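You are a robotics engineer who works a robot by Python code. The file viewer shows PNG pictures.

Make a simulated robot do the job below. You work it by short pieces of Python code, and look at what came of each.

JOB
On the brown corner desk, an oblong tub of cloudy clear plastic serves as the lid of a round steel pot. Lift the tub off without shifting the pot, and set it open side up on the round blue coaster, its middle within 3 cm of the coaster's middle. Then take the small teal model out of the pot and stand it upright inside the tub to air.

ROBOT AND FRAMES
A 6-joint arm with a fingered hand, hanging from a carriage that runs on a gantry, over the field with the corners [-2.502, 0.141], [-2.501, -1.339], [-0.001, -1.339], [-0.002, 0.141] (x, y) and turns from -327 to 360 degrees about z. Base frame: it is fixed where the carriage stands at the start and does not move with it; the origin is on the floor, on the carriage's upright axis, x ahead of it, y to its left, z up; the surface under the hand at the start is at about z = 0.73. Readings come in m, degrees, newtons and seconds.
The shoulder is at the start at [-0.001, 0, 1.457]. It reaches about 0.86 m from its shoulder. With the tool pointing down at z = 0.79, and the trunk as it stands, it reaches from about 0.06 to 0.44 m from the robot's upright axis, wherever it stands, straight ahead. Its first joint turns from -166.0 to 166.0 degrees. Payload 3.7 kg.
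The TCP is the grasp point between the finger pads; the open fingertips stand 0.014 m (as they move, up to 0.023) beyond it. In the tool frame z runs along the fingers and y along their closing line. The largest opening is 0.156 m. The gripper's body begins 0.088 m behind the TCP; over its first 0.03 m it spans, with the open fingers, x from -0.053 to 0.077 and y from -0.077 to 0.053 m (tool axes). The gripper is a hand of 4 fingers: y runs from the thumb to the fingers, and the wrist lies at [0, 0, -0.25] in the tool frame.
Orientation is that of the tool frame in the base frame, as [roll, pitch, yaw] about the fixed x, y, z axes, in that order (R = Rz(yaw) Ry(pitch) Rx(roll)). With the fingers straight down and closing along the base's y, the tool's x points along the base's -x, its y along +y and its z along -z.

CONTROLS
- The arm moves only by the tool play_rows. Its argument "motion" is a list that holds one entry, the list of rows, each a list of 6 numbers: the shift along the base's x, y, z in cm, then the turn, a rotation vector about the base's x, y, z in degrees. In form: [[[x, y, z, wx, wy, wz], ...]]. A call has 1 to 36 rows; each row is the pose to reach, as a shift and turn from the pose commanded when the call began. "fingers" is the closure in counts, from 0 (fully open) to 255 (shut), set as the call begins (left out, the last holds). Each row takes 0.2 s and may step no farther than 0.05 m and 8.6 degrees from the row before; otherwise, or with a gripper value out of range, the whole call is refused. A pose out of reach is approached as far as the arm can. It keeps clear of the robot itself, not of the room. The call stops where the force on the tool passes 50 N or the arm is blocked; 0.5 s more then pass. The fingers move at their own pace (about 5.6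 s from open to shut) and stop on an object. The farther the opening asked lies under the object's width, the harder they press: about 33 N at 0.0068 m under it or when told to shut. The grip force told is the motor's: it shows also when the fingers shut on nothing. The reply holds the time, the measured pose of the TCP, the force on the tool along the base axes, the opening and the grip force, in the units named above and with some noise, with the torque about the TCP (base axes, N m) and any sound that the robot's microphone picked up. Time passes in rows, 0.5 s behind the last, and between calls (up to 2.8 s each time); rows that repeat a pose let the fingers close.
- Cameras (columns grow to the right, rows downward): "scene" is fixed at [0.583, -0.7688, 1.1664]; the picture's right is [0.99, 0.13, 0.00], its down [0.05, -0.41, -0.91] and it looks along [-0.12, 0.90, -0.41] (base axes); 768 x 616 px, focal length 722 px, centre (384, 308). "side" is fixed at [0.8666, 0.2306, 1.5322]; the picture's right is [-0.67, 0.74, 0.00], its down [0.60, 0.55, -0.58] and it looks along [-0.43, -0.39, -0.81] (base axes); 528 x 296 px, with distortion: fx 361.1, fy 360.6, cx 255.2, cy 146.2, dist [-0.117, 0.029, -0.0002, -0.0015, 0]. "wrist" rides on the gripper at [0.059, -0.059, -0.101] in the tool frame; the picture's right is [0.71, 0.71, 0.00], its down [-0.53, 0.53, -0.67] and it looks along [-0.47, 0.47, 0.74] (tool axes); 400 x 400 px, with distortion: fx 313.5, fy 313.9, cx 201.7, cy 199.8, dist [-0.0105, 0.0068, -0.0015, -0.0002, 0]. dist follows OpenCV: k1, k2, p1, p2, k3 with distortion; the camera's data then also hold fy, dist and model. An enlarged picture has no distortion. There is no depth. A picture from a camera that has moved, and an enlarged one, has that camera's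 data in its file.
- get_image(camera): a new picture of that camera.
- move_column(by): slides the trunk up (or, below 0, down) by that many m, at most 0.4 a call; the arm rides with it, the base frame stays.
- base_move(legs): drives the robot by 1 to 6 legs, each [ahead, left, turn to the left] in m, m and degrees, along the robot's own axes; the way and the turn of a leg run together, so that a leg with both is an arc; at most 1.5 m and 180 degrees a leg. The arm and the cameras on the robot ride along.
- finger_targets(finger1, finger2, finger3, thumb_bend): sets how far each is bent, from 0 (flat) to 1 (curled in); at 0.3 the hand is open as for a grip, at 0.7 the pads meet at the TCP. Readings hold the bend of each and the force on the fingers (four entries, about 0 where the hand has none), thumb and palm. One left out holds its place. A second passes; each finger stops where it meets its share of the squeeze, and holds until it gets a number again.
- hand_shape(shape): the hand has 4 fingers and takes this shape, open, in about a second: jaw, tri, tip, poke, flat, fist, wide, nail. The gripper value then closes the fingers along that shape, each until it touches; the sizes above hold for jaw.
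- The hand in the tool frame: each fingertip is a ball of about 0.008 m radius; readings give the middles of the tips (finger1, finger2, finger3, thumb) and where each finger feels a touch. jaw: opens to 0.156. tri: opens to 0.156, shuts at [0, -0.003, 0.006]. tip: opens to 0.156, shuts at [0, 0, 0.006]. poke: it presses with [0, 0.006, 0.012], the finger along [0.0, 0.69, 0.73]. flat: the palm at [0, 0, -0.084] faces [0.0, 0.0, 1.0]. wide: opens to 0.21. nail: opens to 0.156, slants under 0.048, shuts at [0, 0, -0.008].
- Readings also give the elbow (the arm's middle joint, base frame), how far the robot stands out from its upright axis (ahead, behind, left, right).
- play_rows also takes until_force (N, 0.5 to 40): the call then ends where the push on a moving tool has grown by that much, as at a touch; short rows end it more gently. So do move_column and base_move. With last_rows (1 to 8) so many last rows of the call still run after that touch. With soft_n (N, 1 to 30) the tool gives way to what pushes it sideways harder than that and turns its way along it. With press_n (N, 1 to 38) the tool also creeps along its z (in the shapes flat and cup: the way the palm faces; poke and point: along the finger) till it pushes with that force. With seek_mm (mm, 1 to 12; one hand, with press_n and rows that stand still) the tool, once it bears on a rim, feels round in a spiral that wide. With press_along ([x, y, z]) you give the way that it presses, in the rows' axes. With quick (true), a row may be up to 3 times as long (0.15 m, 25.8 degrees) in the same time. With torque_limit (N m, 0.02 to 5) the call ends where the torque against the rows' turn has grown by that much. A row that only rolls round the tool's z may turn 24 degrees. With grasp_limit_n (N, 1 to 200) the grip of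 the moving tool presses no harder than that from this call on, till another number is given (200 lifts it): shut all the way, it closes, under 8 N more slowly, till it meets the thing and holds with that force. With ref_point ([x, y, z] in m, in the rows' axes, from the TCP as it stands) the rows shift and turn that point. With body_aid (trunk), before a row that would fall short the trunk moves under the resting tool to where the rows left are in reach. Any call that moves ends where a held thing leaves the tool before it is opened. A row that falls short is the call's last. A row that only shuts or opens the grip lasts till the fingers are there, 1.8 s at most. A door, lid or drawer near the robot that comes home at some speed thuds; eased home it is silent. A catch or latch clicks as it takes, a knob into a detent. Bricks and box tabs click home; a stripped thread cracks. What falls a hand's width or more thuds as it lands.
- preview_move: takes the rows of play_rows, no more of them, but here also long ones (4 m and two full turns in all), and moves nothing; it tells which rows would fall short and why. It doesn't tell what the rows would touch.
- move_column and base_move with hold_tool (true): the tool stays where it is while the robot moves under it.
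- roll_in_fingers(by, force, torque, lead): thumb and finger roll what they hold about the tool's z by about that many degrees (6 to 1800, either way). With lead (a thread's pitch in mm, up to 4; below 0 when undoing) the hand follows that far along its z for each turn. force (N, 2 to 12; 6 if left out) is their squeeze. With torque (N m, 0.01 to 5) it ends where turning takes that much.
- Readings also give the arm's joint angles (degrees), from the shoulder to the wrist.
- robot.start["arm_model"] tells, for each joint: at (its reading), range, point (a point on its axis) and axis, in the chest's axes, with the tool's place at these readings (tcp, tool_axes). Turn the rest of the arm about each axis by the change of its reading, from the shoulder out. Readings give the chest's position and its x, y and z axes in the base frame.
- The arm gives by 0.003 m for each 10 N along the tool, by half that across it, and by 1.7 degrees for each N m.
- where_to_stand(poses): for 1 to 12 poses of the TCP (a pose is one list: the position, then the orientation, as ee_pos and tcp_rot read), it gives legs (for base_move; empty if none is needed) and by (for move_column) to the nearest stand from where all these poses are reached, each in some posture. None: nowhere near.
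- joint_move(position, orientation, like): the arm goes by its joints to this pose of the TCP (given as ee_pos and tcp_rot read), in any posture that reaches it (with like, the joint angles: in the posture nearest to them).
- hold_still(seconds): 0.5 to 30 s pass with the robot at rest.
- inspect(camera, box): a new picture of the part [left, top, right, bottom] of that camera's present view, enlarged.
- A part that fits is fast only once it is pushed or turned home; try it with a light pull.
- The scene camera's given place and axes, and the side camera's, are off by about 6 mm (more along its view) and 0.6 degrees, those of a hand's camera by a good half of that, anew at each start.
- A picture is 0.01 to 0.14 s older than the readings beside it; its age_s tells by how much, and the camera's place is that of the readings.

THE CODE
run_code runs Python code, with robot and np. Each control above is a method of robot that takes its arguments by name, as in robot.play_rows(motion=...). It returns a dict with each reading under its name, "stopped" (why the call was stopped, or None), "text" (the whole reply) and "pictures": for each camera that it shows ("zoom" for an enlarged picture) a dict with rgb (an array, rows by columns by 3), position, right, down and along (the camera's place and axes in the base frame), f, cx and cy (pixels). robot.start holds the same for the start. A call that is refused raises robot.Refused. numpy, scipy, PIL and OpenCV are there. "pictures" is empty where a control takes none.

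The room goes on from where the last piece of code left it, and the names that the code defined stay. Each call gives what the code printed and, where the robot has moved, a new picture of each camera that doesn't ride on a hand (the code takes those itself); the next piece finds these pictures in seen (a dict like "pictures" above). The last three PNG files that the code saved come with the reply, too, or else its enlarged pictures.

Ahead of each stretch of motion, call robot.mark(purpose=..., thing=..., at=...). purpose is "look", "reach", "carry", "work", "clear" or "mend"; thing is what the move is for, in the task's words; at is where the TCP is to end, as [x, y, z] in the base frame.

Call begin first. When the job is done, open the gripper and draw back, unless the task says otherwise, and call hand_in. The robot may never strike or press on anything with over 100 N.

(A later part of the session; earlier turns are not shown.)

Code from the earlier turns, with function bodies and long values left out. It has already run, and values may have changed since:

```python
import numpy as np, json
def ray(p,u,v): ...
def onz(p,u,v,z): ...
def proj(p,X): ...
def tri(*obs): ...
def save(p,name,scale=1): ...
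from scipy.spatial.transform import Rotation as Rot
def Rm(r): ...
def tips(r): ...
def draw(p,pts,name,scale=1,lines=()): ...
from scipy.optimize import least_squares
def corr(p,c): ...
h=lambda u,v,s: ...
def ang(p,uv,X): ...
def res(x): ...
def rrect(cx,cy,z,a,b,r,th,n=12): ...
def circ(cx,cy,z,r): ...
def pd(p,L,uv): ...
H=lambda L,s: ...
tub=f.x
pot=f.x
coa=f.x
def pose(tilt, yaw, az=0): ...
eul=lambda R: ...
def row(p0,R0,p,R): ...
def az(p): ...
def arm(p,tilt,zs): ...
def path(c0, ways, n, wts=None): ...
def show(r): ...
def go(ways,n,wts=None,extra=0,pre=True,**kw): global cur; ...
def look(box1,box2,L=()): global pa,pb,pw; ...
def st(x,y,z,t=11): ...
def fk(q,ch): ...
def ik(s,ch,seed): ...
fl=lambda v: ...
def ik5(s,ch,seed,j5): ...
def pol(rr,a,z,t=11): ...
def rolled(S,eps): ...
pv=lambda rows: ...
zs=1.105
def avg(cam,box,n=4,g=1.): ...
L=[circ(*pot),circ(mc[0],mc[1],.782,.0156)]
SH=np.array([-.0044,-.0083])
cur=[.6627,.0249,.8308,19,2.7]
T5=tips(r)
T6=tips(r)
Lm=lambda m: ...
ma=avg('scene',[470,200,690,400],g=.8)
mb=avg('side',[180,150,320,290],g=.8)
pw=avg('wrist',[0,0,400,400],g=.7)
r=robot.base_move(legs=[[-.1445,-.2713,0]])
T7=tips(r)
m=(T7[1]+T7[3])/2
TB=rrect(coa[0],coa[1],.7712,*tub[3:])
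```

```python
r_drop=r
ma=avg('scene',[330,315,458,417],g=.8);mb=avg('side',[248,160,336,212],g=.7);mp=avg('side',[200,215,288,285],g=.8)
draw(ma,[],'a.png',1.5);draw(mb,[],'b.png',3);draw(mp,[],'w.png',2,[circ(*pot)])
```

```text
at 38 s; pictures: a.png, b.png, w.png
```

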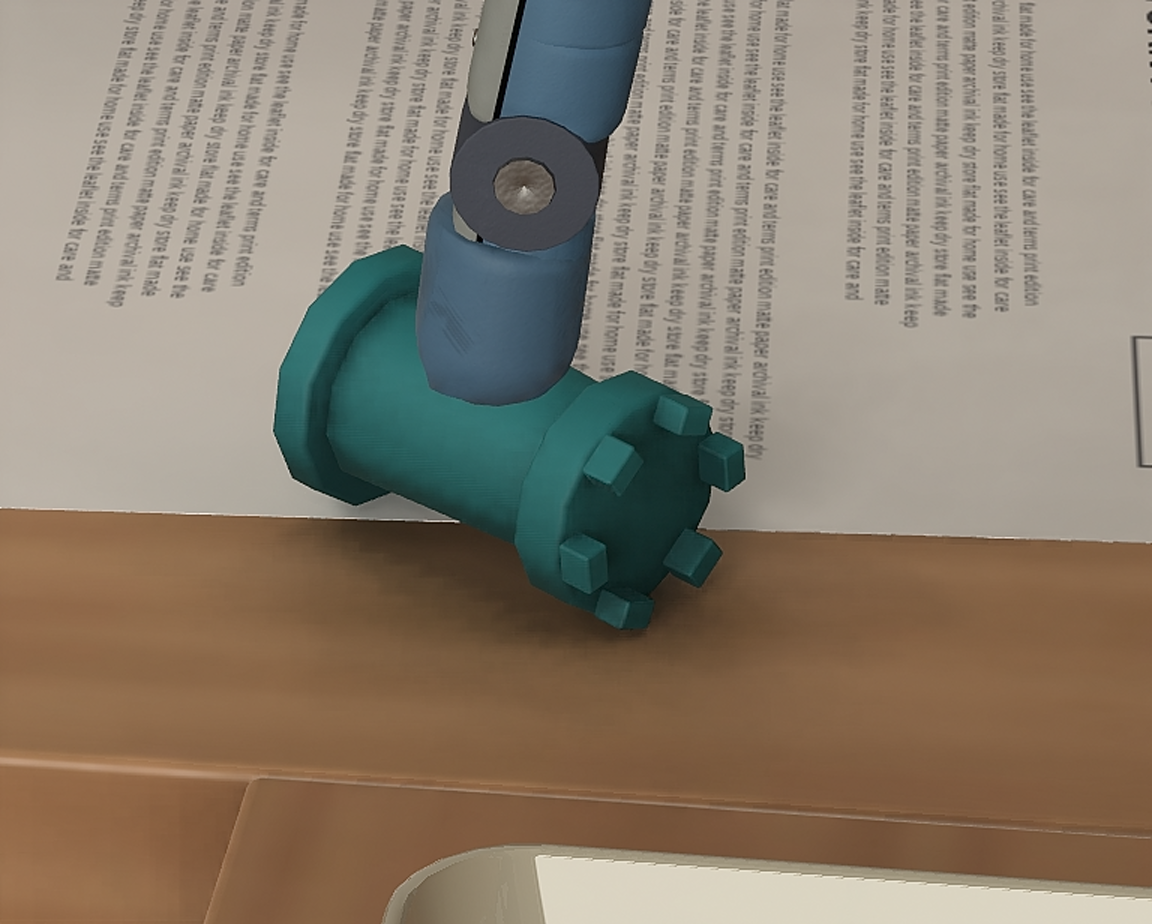

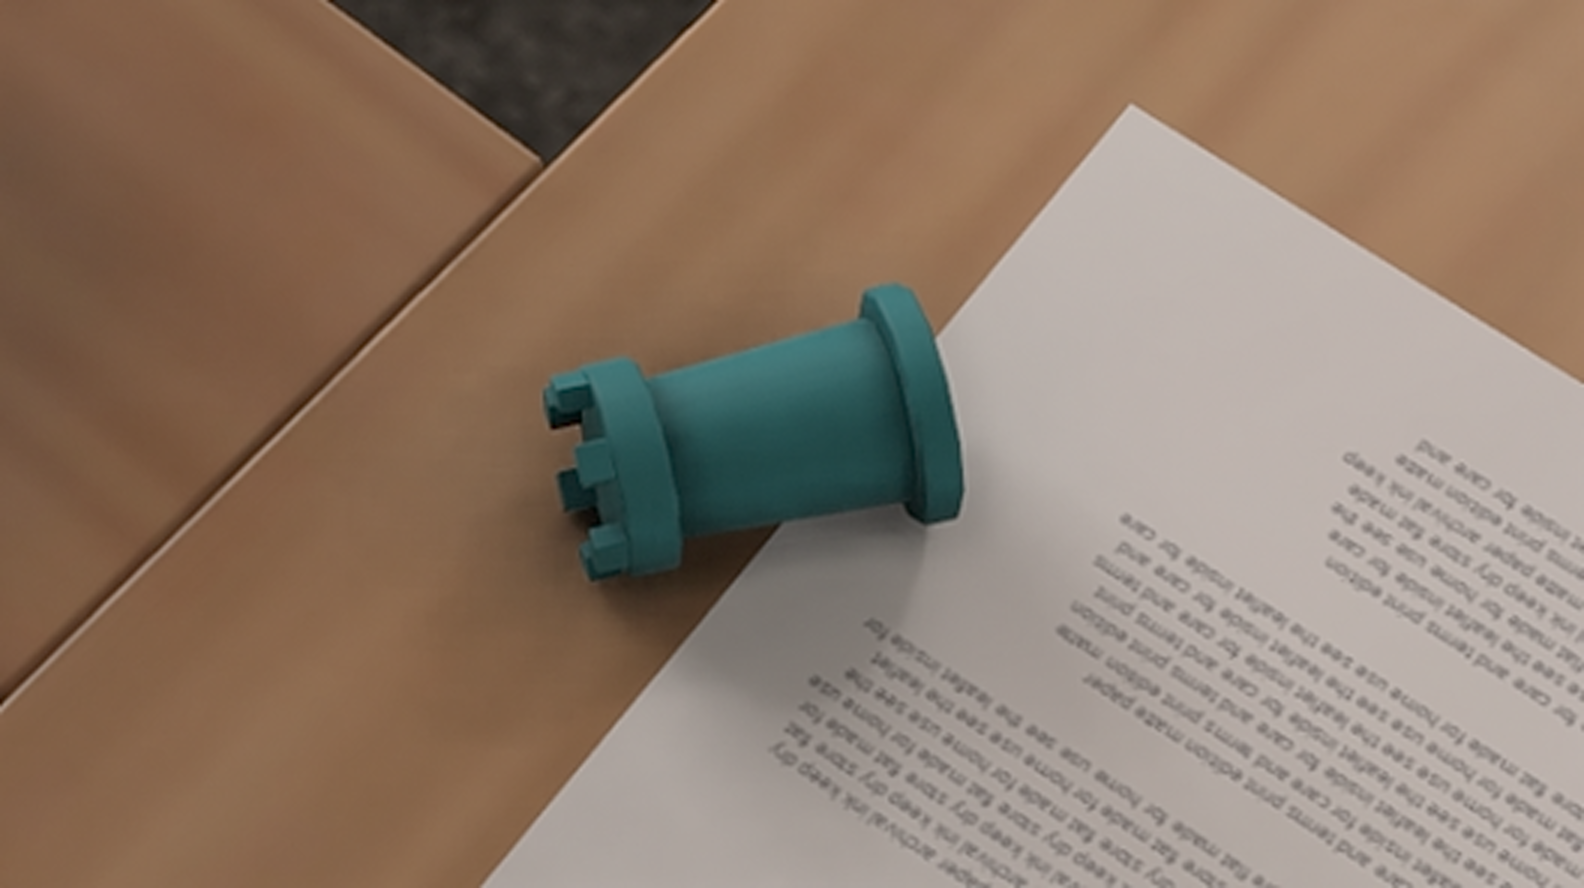

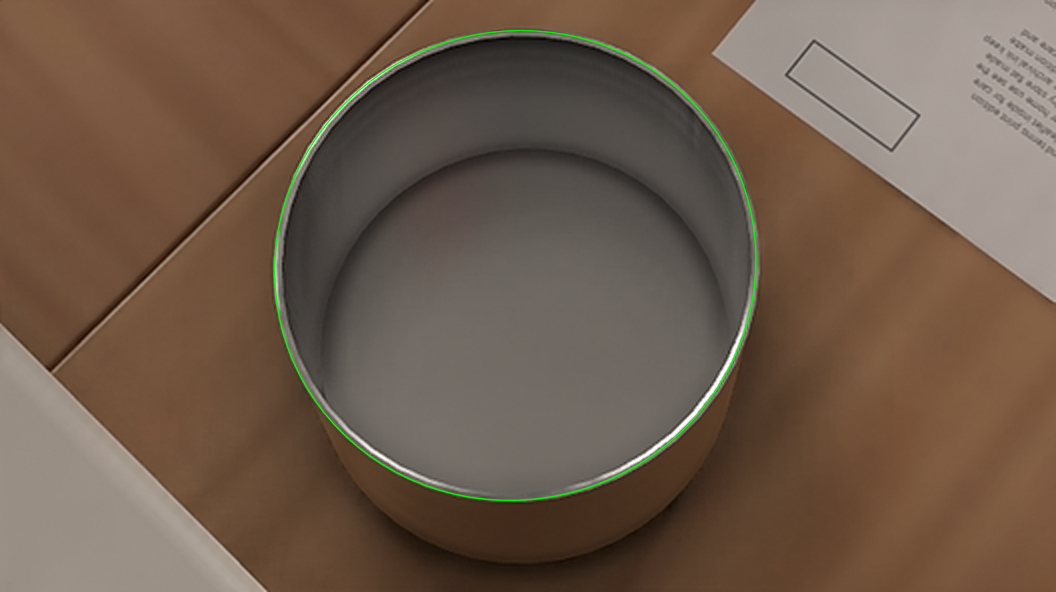

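```python
def axis(x): return np.array([np.cos(x[3])*np.cos(x[4]),np.sin(x[3])*np.cos(x[4]),np.sin(x[4])])
def ring(P,u,s,rr):
    a=np.cross(u,[0,0,1.]) if abs(u[2])<.9 else np.cross(u,[1.,0,0]);a/=np.linalg.norm(a);b=np.cross(u,a);t=np.linspace(0,2*np.pi,60)
    return np.array(P)+s*u+rr*(np.outer(np.cos(t),a)+np.outer(np.sin(t),b))
def rook(P,u): return [ring(P,u,s,rr) for s,rr in((0,.018),(.0058,.018),(.0058,.0145),(.044,.012),(.044,.0158),(.051,.0158))]
ca=H([(580,455),(598,412),(660,392),(712,420),(705,520),(650,595),(562,545)],1.5)
Pt,_=tri((ma,*h(637,500,1.5)),(mb,*h(606,471,3)));print('crown face',Pt,_)
Pb,_=tri((ma,*h(372,375,1.5)),(mb,*h(930,402,3)));print('base face',Pb,_)
u=(Pt-Pb);print(np.linalg.norm(u));u/=np.linalg.norm(u);print(u,np.degrees(np.arctan2(u[1],u[0])))
draw(ma,[],'a.png',1.5,rook(Pb,u));draw(mb,[],'b.png',3,rook(Pb,u))
```

```text
crown face [ 0.5024 -0.0145  0.7432] [np.float64(6.151533269550725e-05), np.float64(6.151533269551413e-05)]
base face [0.4624 0.0144 0.7442] [np.float64(0.00045860647096649277), np.float64(0.00045860647096642636)]
0.04935371562356043
[ 0.8105 -0.5853 -0.0204] -35.83488215638271
at 38 s; pictures: a.png, b.png
```

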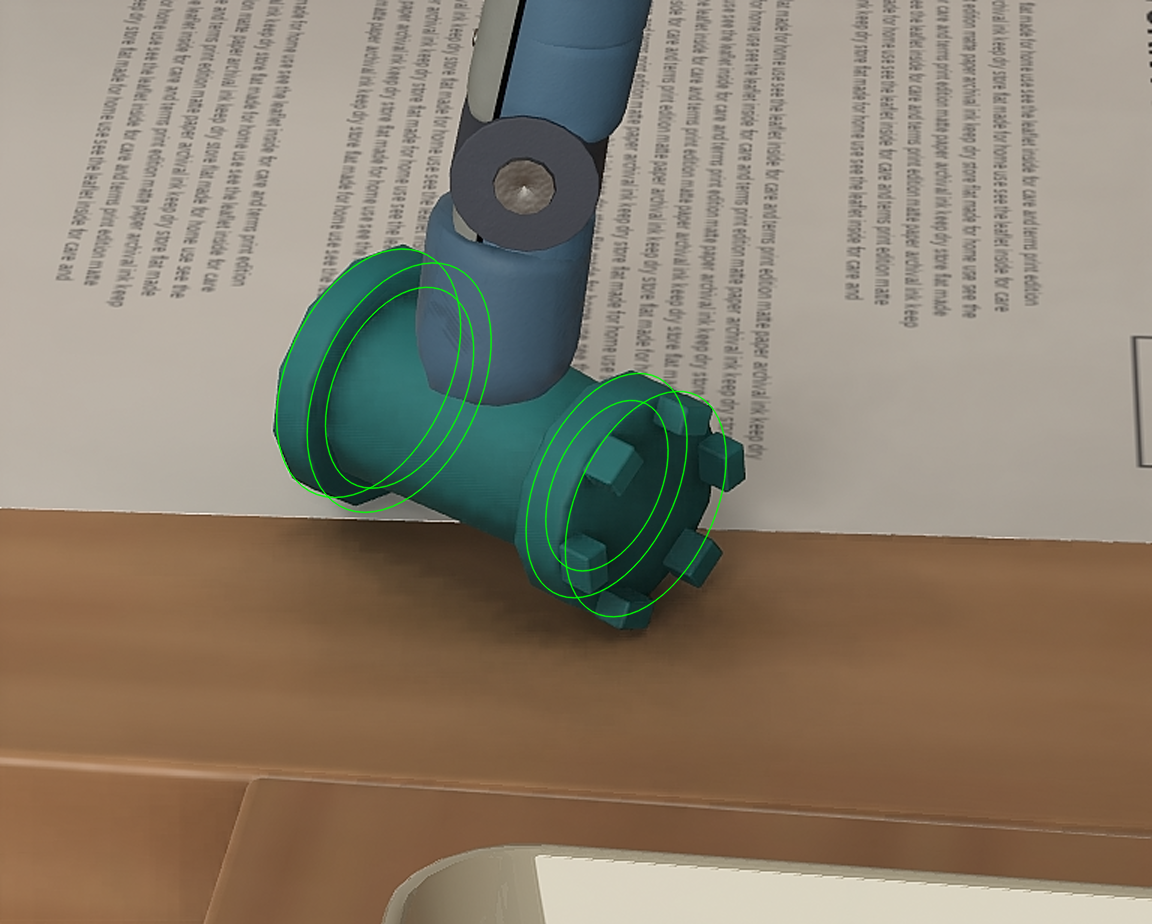

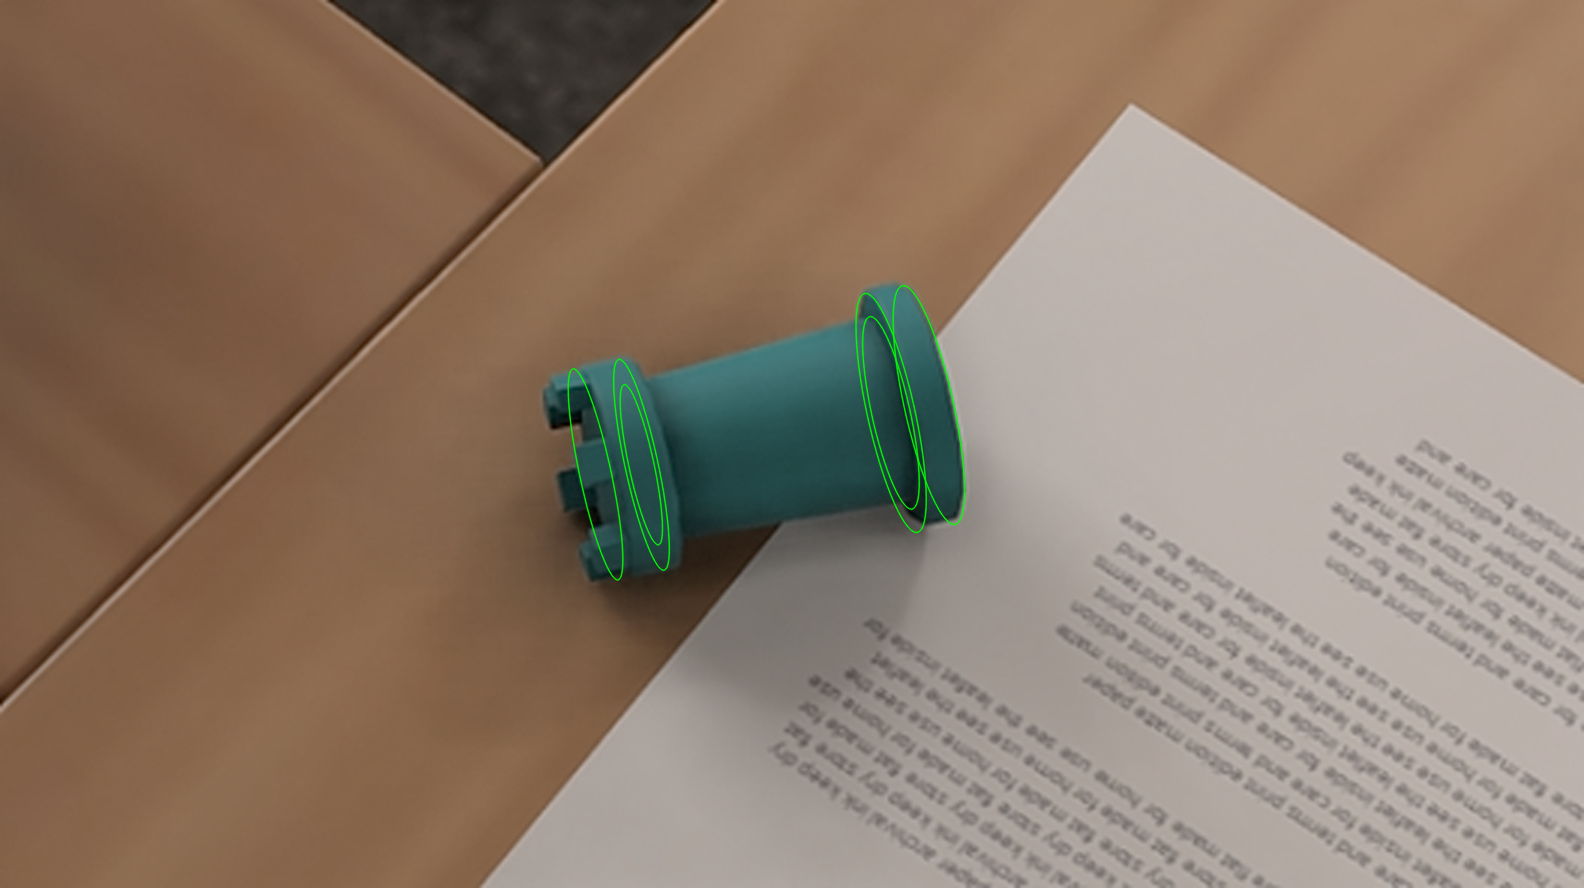

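```python
G=Pb+.030*u
robot.mark(purpose='mend',thing='small teal model',at=fl(G+[0,0,.006]))
r=robot.finger_targets(finger1=1.0,finger3=1.0,finger2=.56,thumb_bend=.56);show(r)
T8=tips(r)
ma=avg('scene',[340,170,620,380],g=.8);mb=avg('side',[150,70,300,200],g=.7);pw=avg('wrist',[0,0,400,400],g=.8)
draw(ma,T8,'a.png',1.5);draw(mb,T8,'b.png',3);draw(pw,T8,'w.png',2.5)
```

```text
{'stopped': None, 't': 39.3, 'ee_pos': [0.6004, -0.1289, 0.8731], 'tcp_rot': [179.6, 25.1, -177.4], 'contact_force': [0.0, -0.2, 0.1], 'moment': [-0.01, -0.01, -0.02], 'finger_gap': 0.0755, 'grip_force': 0.0, 'bend': [0.28, 0.68, 0.29, 0.65], 'finger forces': [0.0, 0.0, 0.1, 0.1, 0.0, 0.1], 'fingertips': [[0.0885, 0.0003, 0.006], [-0.0005, 0.0117, 0.0061], [-0.0854, 0.0004, 0.0087], [0.0001, -0.0163, 0.0059]], 'joint angles': [-2.6, 63.6, 0.0, 39.8, -1.6, -78.5, -88.4], 'chest position': [-0.0902, -0.1637, 1.1907]}
['mean force: [-0.05, 0.09, 0.11]']
at 39 s; pictures: scene, side, a.png, b.png, w.png
```

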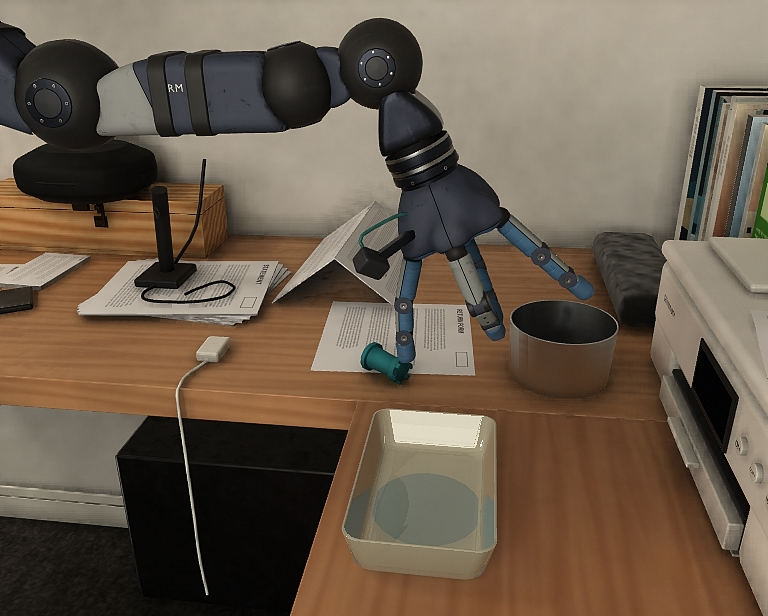

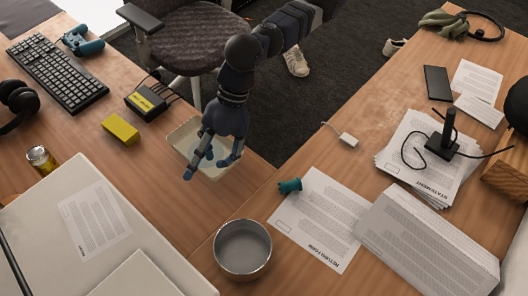

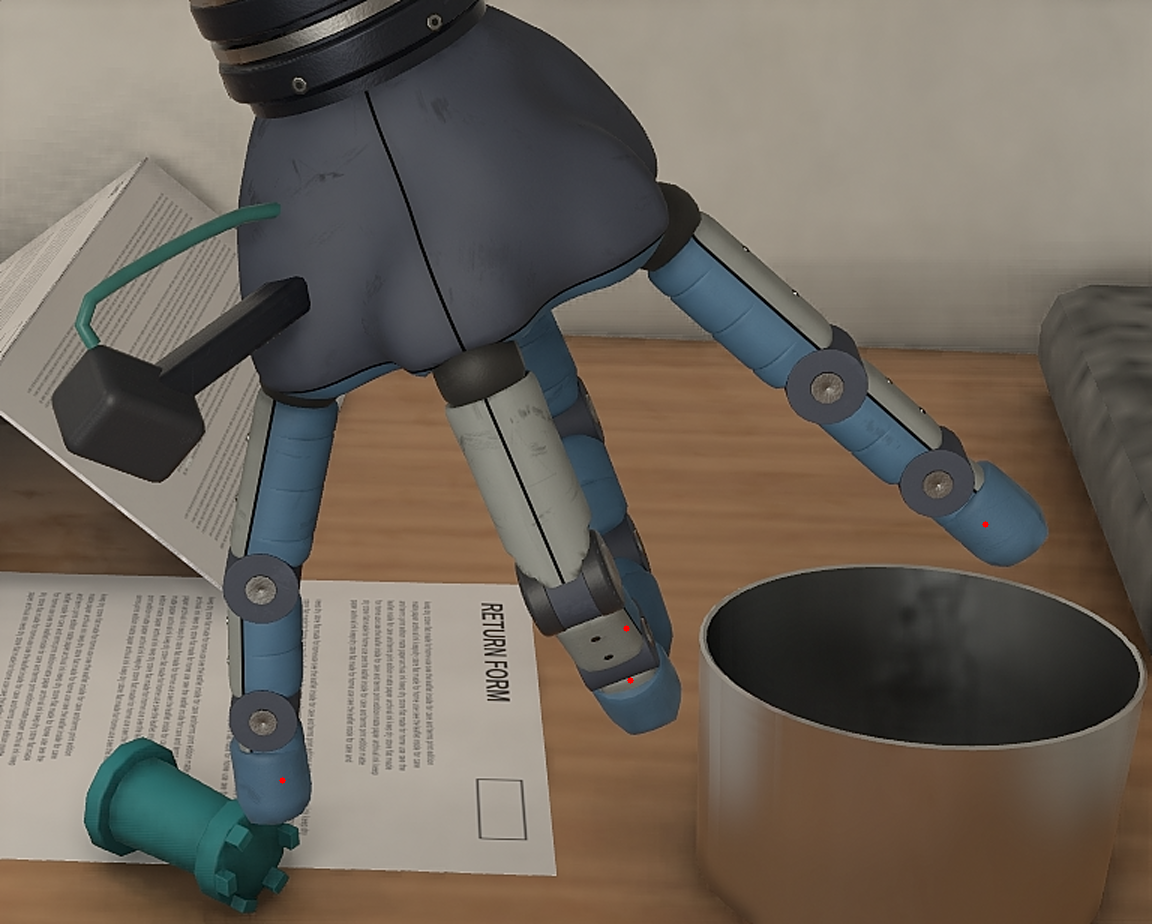

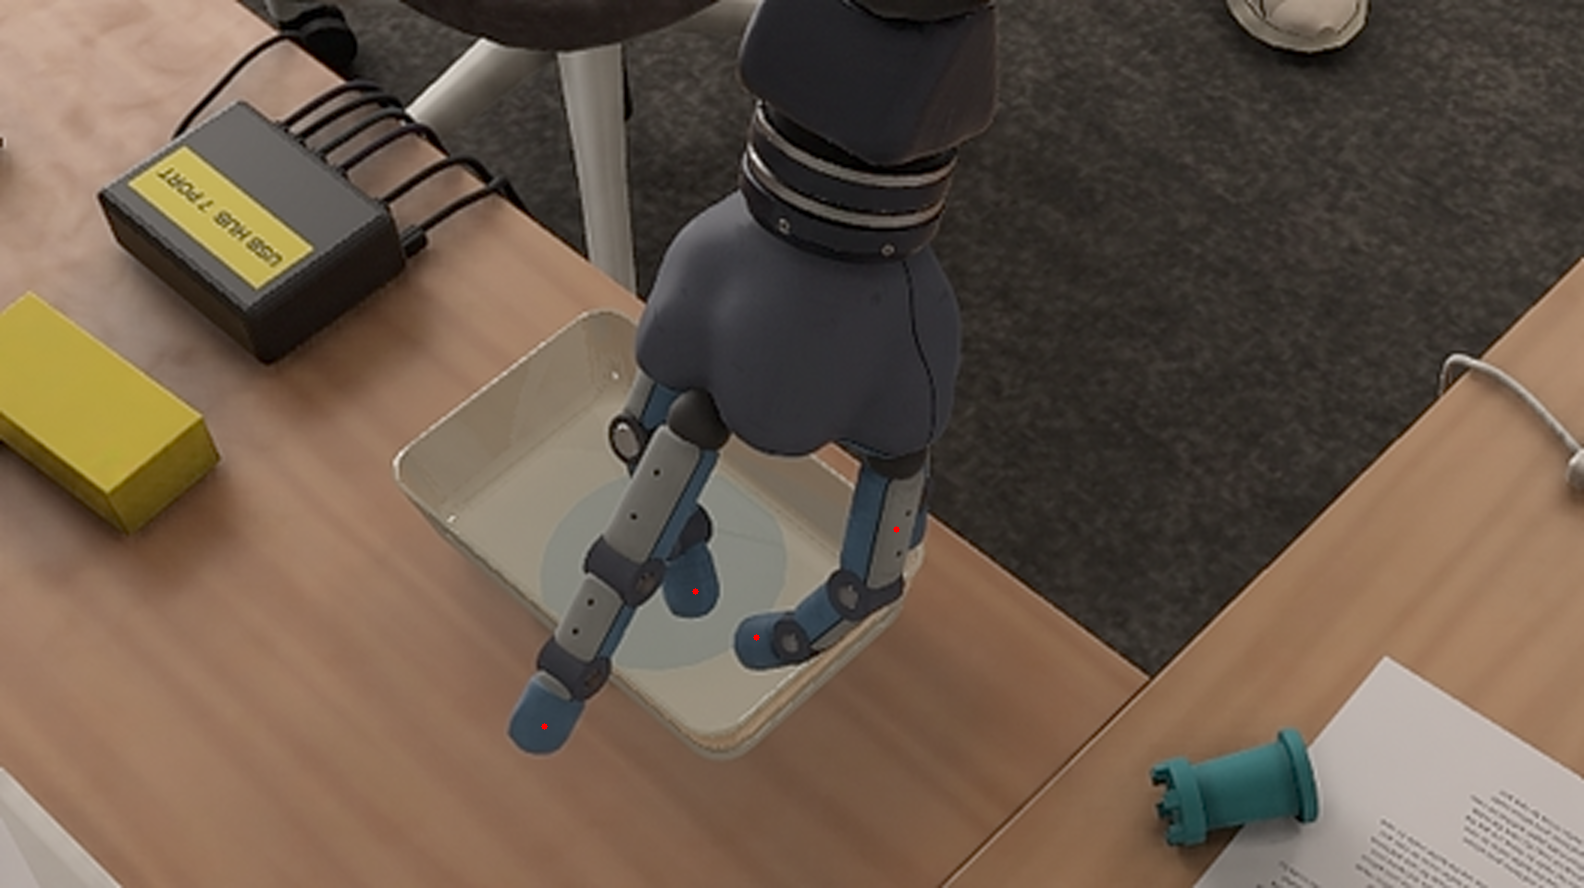

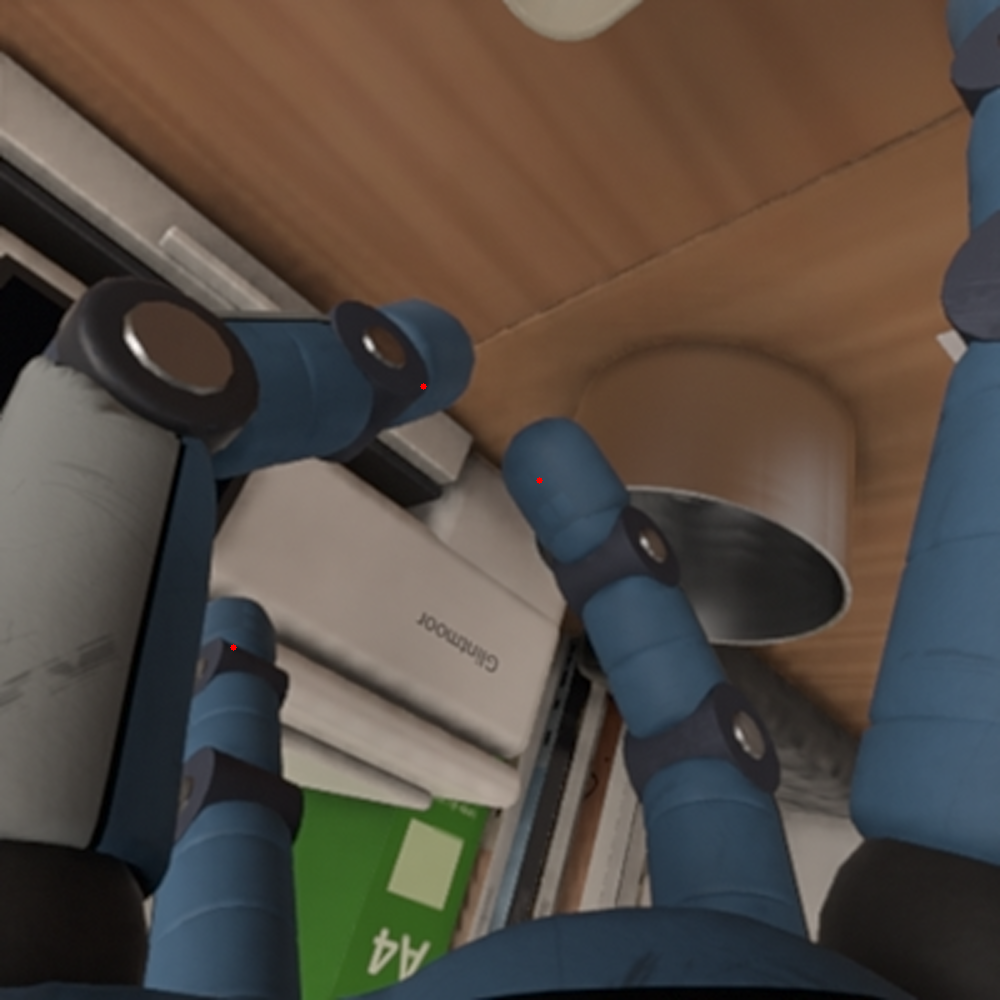

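```python
g_=robot.get_image(camera='wrist');print(g_['text'])
ma=avg('scene',[340,170,620,380],n=1,g=.8);mb=avg('side',[150,70,300,200],n=1,g=.7)
draw(ma,[],'a.png',1.5);draw(mb,[],'b.png',2)
```

```text
taken
at 39 s; pictures: a.png, b.png
```

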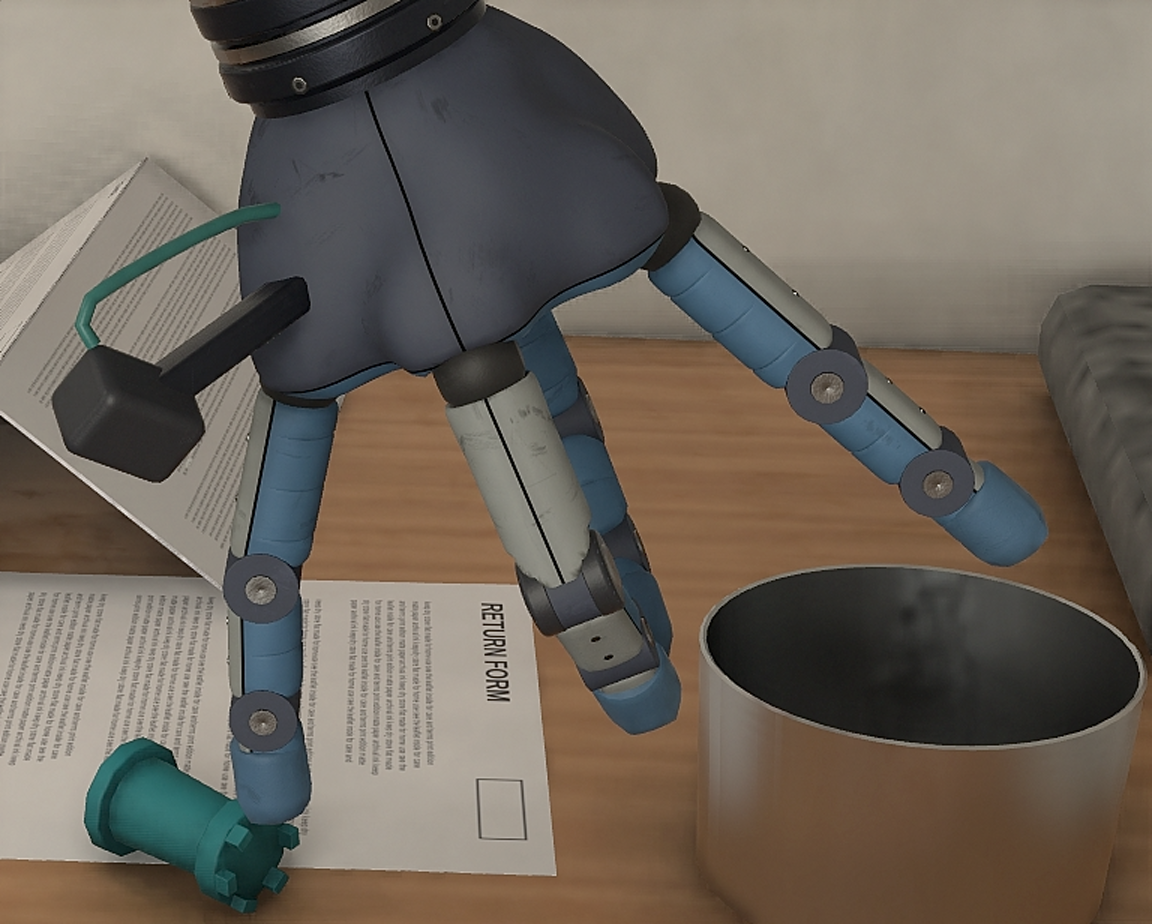

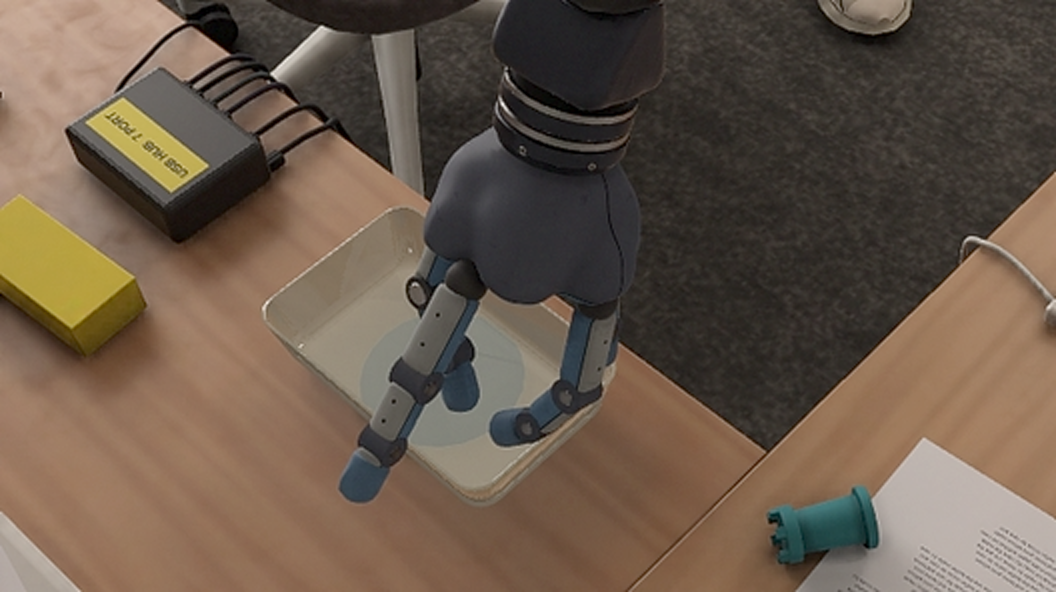

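```python
r=robot.hold_still(seconds=5);show(r)
T8=tips(r)
ma=avg('scene',[340,170,620,380],g=.8);mb=avg('side',[150,70,300,200],g=.7);pw=avg('wrist',[0,0,400,400],g=.8)
draw(ma,T8,'a.png',1.5);draw(mb,T8,'b.png',3);draw(pw,T8,'w.png',2)
```

```text
{'stopped': None, 't': 44.3, 'ee_pos': [0.6004, -0.1289, 0.8731], 'tcp_rot': [179.6, 25.1, -177.4], 'contact_force': [-0.4, -0.8, -0.2], 'moment': [0.0, -0.01, 0.02], 'finger_gap': 0.0216, 'grip_force': 0.1, 'bend': [0.71, 0.56, 0.72, 0.56], 'finger forces': [0.1, 0.0, 0.0, 0.0, 0.0, 0.0], 'fingertips': [[0.0085, 0.0003, 0.0036], [0.0003, 0.0352, 0.0053], [-0.0036, 0.0002, 0.0055], [0.0004, -0.0346, 0.0053]], 'joint angles': [-2.6, 63.6, 0.0, 39.8, -1.6, -78.5, -88.4], 'chest position': [-0.0902, -0.1636, 1.1907]}
['mean force: [-0.04, 0.02, -0.04]']
at 44 s; pictures: scene, side, a.png, b.png, w.png
```

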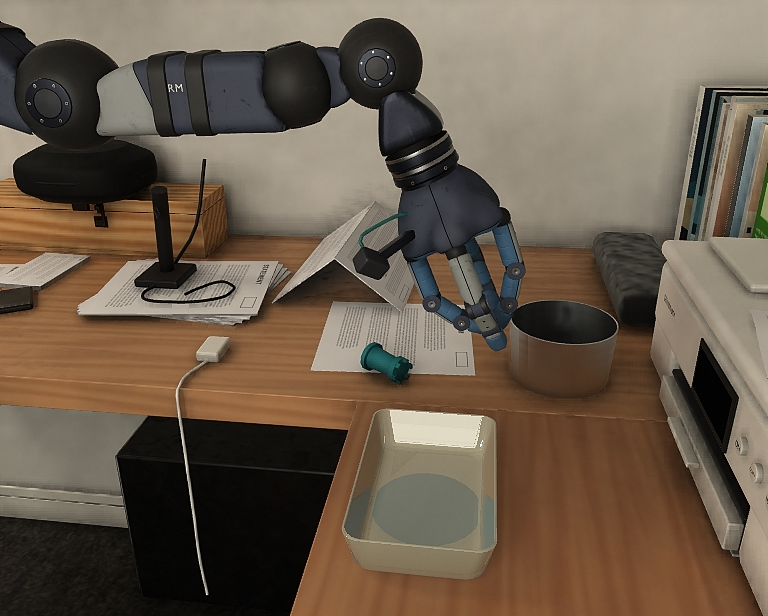

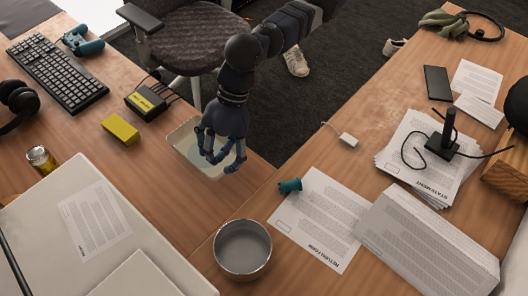

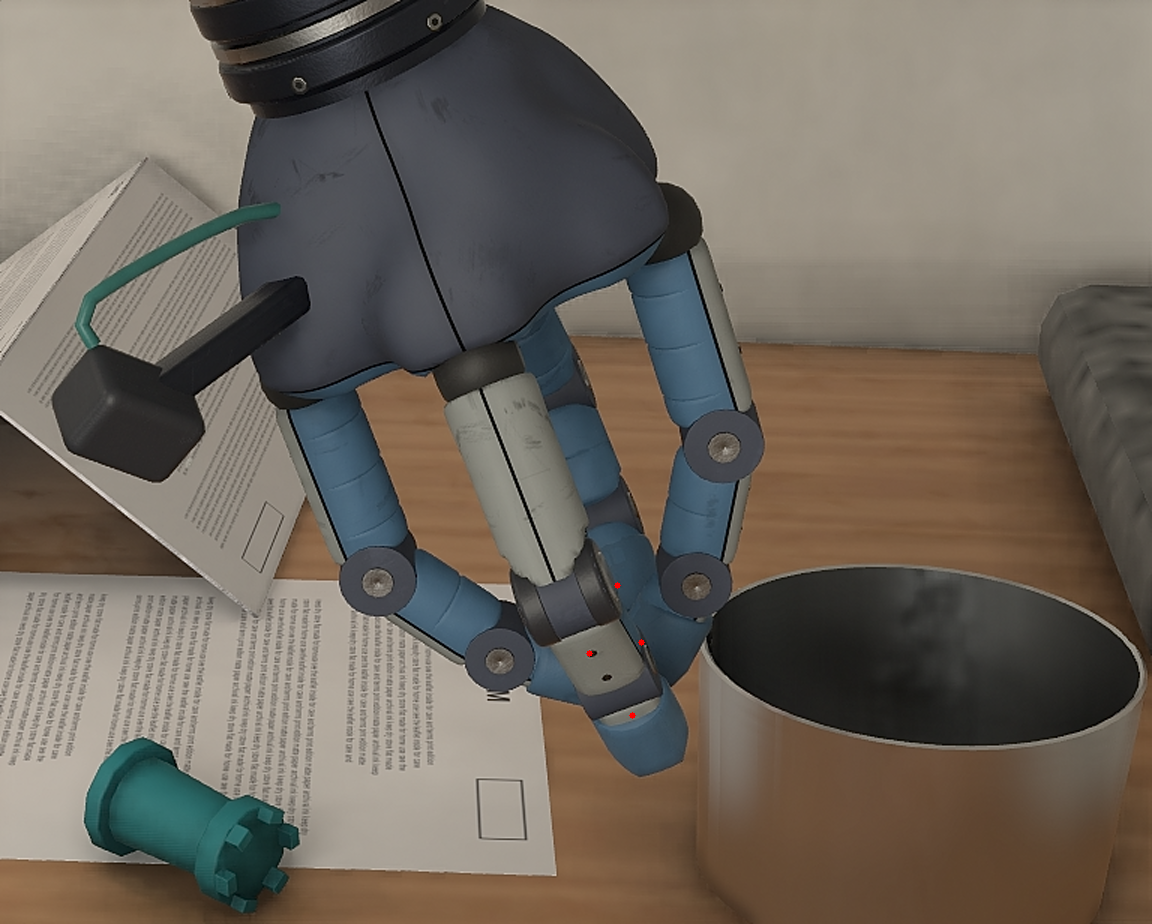

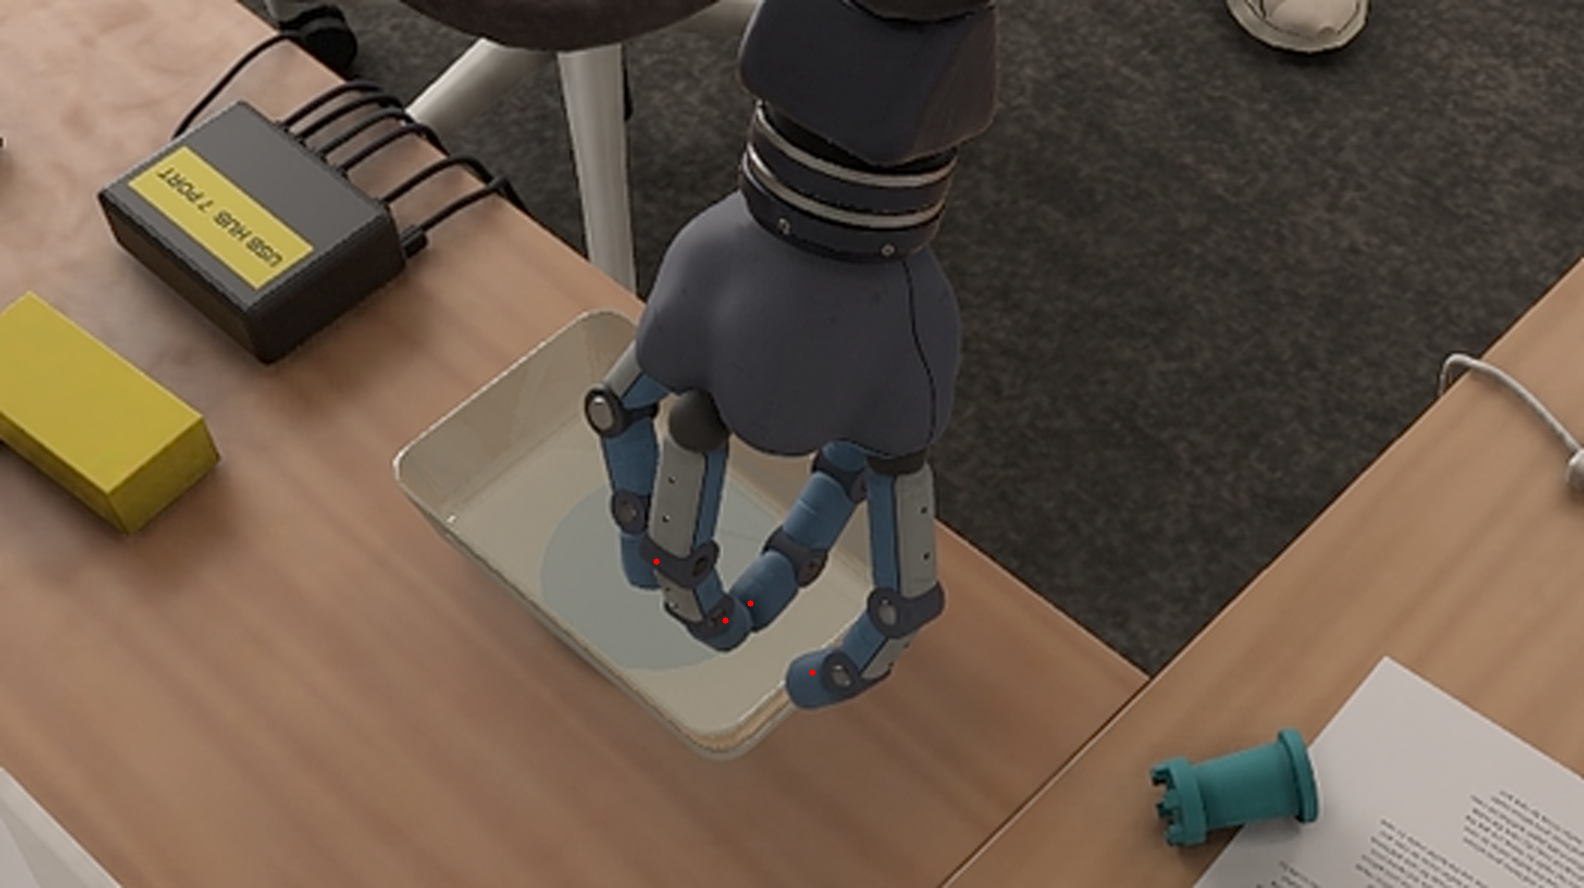

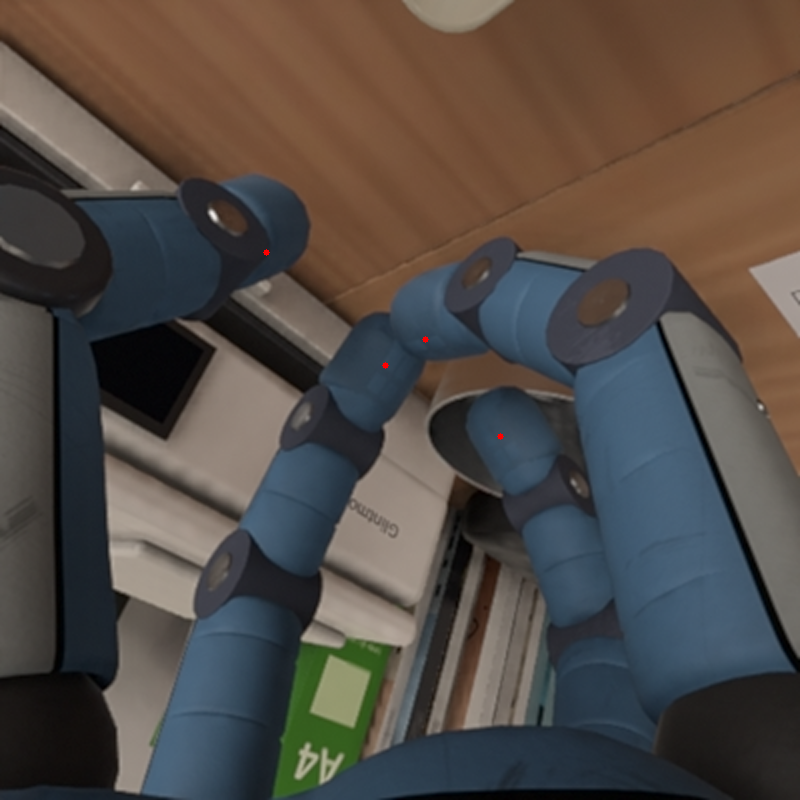

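```python
G=Pb+.0255*u;print(G)
robot.mark(purpose='mend',thing='small teal model',at=[float(G[0]),float(G[1]),.749])
r=robot.hand_shape(shape='jaw');show(r)
r=robot.move_column(by=.175);show(r)
r=robot.base_move(legs=[[.088,.044,0]]);show(r);print(r['robot x, y, heading'])
def state(r):
    global SH,zs
    SH=np.array(r['chest position'][:2]);zs=r['chest position'][2]
    p=r['ee_pos'];R=Rot.from_euler('xyz',r['tcp_rot'],degrees=True)
    o=least_squares(lambda x:(pose(x[0],x[1],az(p))*R.inv()).as_rotvec(),cur[3:5]);print('off-plane',np.degrees(o.fun))
    return list(p)+list(o.x)
cur=state(r);print(cur,SH,zs)
ways=[[G[0],G[1],.80,0,54.2]]
rows,S=path(cur,ways,18);print([tuple(map(float,arm(q[:3],q[3],zs))) for q in S]);print(pv(rows))
```

```text
[ 0.483  -0.0006  0.7437]
{'stopped': None, 't': 45.2, 'ee_pos': [0.6004, -0.1288, 0.8731], 'tcp_rot': [179.6, 25.1, -177.4], 'contact_force': [1.0, -0.4, -1.5], 'moment': [0.02, 0.02, 0.03], 'finger_gap': 0.1461, 'grip_force': 0.1, 'bend': [0.32, 0.31, 0.32, 0.32], 'finger forces': [0.1, 0.0, 0.0, 0.0, 0.0, 0.0], 'fingertips': [[0.0811, -0.0002, 0.0075], [0.0001, 0.0825, 0.0073], [-0.0836, -0.0003, 0.0072], [-0.0001, -0.0838, 0.0069]], 'joint angles': [-2.6, 63.6, 0.0, 39.8, -1.6, -78.5, -88.4], 'chest position': [-0.0902, -0.1636, 1.1907]}
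[]
{'stopped': None, 't': 47.9, 'ee_pos': [0.6026, -0.1285, 1.0458], 'tcp_rot': [179.5, 24.8, -177.5], 'contact_force': [-0.2, 0.5, -0.2], 'moment': [0.0, -0.01, -0.01], 'finger_gap': 0.1548, 'grip_force': 0.1, 'bend': [0.3, 0.3, 0.3, 0.31], 'finger forces': [0.1, 0.1, 0.0, 0.0, 0.0, 0.1], 'fingertips': [[0.0859, -0.0001, 0.0058], [0.0009, 0.0861, 0.0063], [-0.0865, 0.0, 0.0062], [-0.0004, -0.0858, 0.006]], 'joint angles': [-2.6, 63.7, 0.0, 39.6, -1.6, -78.3, -88.4], 'chest position': [-0.0893, -0.1639, 1.3663]}
[]
{'stopped': None, 't': 49.2, 'ee_pos': [0.6889, -0.0846, 1.0472], 'tcp_rot': [179.5, 24.8, -177.5], 'contact_force': [0.1, 0.4, -0.3], 'moment': [0.04, -0.02, 0.0], 'finger_gap': 0.1548, 'grip_force': 0.0, 'bend': [0.3, 0.3, 0.3, 0.31], 'finger forces': [0.1, 0.0, 0.1, 0.0, 0.0, 0.1], 'fingertips': [[0.0859, -0.0001, 0.0058], [0.0009, 0.0861, 0.0063], [-0.0865, 0.0, 0.0062], [-0.0004, -0.0858, 0.006]], 'joint angles': [-2.6, 63.7, 0.0, 39.6, -1.5, -78.4, -88.4], 'chest position': [-0.0016, -0.1208, 1.3667]}
[]
[-0.0022, -0.1231, 0.2]
off-plane [-0.2627 -0.0138 -0.1216]
[0.6889, -0.0846, 1.0472, np.float64(24.80313616785142), np.float64(2.546204205812589)] [-0.0016 -0.1208] 1.3667
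[(0.5924, -79.0), (0.5903, -80.1), (0.5877, -81.3), (0.5847, -82.7), (0.5818, -83.9), (0.579, -85.0), (0.5768, -85.9), (0.5752, -86.6), (0.5744, -86.9), (0.5745, -86.9), (0.5755, -86.6), (0.5772, -86.1), (0.5796, -85.3), (0.5823, -84.4), (0.5851, -83.3), (0.5877, -82.3), (0.5898, -81.5), (0.5911, -80.9)]
every row is in reach
at 49 s; pictures: scene, side
```

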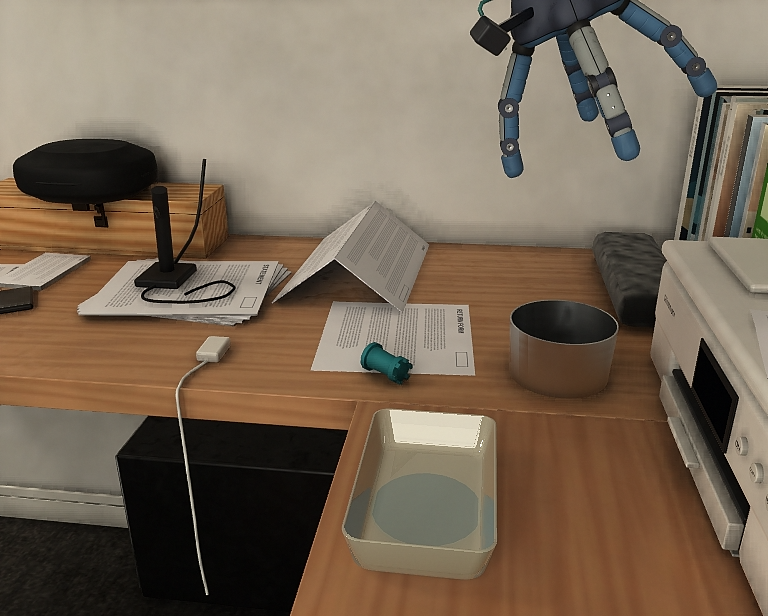

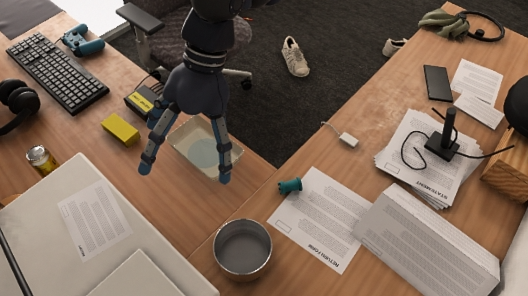

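```python
def path2(c0,ways,n,wts=None,R0=None):
    rows,S=path(c0,ways,n,wts)
    if R0 is not None: rows=[row(np.array(c0[:3]),R0,q[:3],pose(q[3],q[4],az(q))) for q in S]
    return rows,S
Rr=lambda r:Rot.from_euler('xyz',r['tcp_rot'],degrees=True)
ways=[[G[0]-.0005,G[1],.793,0,54.2]]
rows,S=path2(cur,ways,18,R0=Rr(r));assert pv(rows).startswith('every')
r=robot.play_rows(motion=[rows],fingers=135,grasp_limit_n=14);show(r);cur=list(ways[-1])
def look3(b1,b2,L=(),pts=True):
    global ma,mb,pw,TT
    TT=tips(r);print(TT)
    ma=avg('scene',b1,g=.8);mb=avg('side',b2,g=.7);pw=avg('wrist',[0,0,400,400],g=.8);P=TT if pts else []
    draw(ma,P,'a.png',1.5,L);draw(mb,P,'b.png',2.5,L);draw(pw,P,'w.png',2,L)
look3([300,270,480,420],[220,130,360,230],rook(Pb,u))
```

```text
{'stopped': None, 't': 53.1, 'ee_pos': [0.4823, -0.0024, 0.7929], 'tcp_rot': [-179.9, 0.3, -125.8], 'contact_force': [0.1, 0.1, 0.2], 'moment': [-0.01, -0.02, -0.03], 'finger_gap': 0.0728, 'grip_force': 0.1, 'bend': [0.51, 0.51, 0.51, 0.51], 'finger forces': [0.0, 0.0, 0.1, 0.0, 0.0, 0.0], 'fingertips': [[0.045, 0.0005, 0.0057], [0.0002, 0.0444, 0.0066], [-0.0434, -0.0008, 0.0071], [-0.0001, -0.044, 0.0057]], 'joint angles': [-13.6, 39.3, 0.0, 40.1, -0.6, -79.2, -130.0], 'chest position': [-0.0014, -0.1207, 1.3667]}
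["joints allow a turn about the tool's z of: [300.0, -40.0]"]
[[ 0.4556 -0.0386  0.787 ]
 [ 0.4462  0.0234  0.7862]
 [ 0.5084  0.0324  0.786 ]
 [ 0.5181 -0.028   0.7873]]
at 53 s; pictures: scene, side, a.png, b.png, w.png
```

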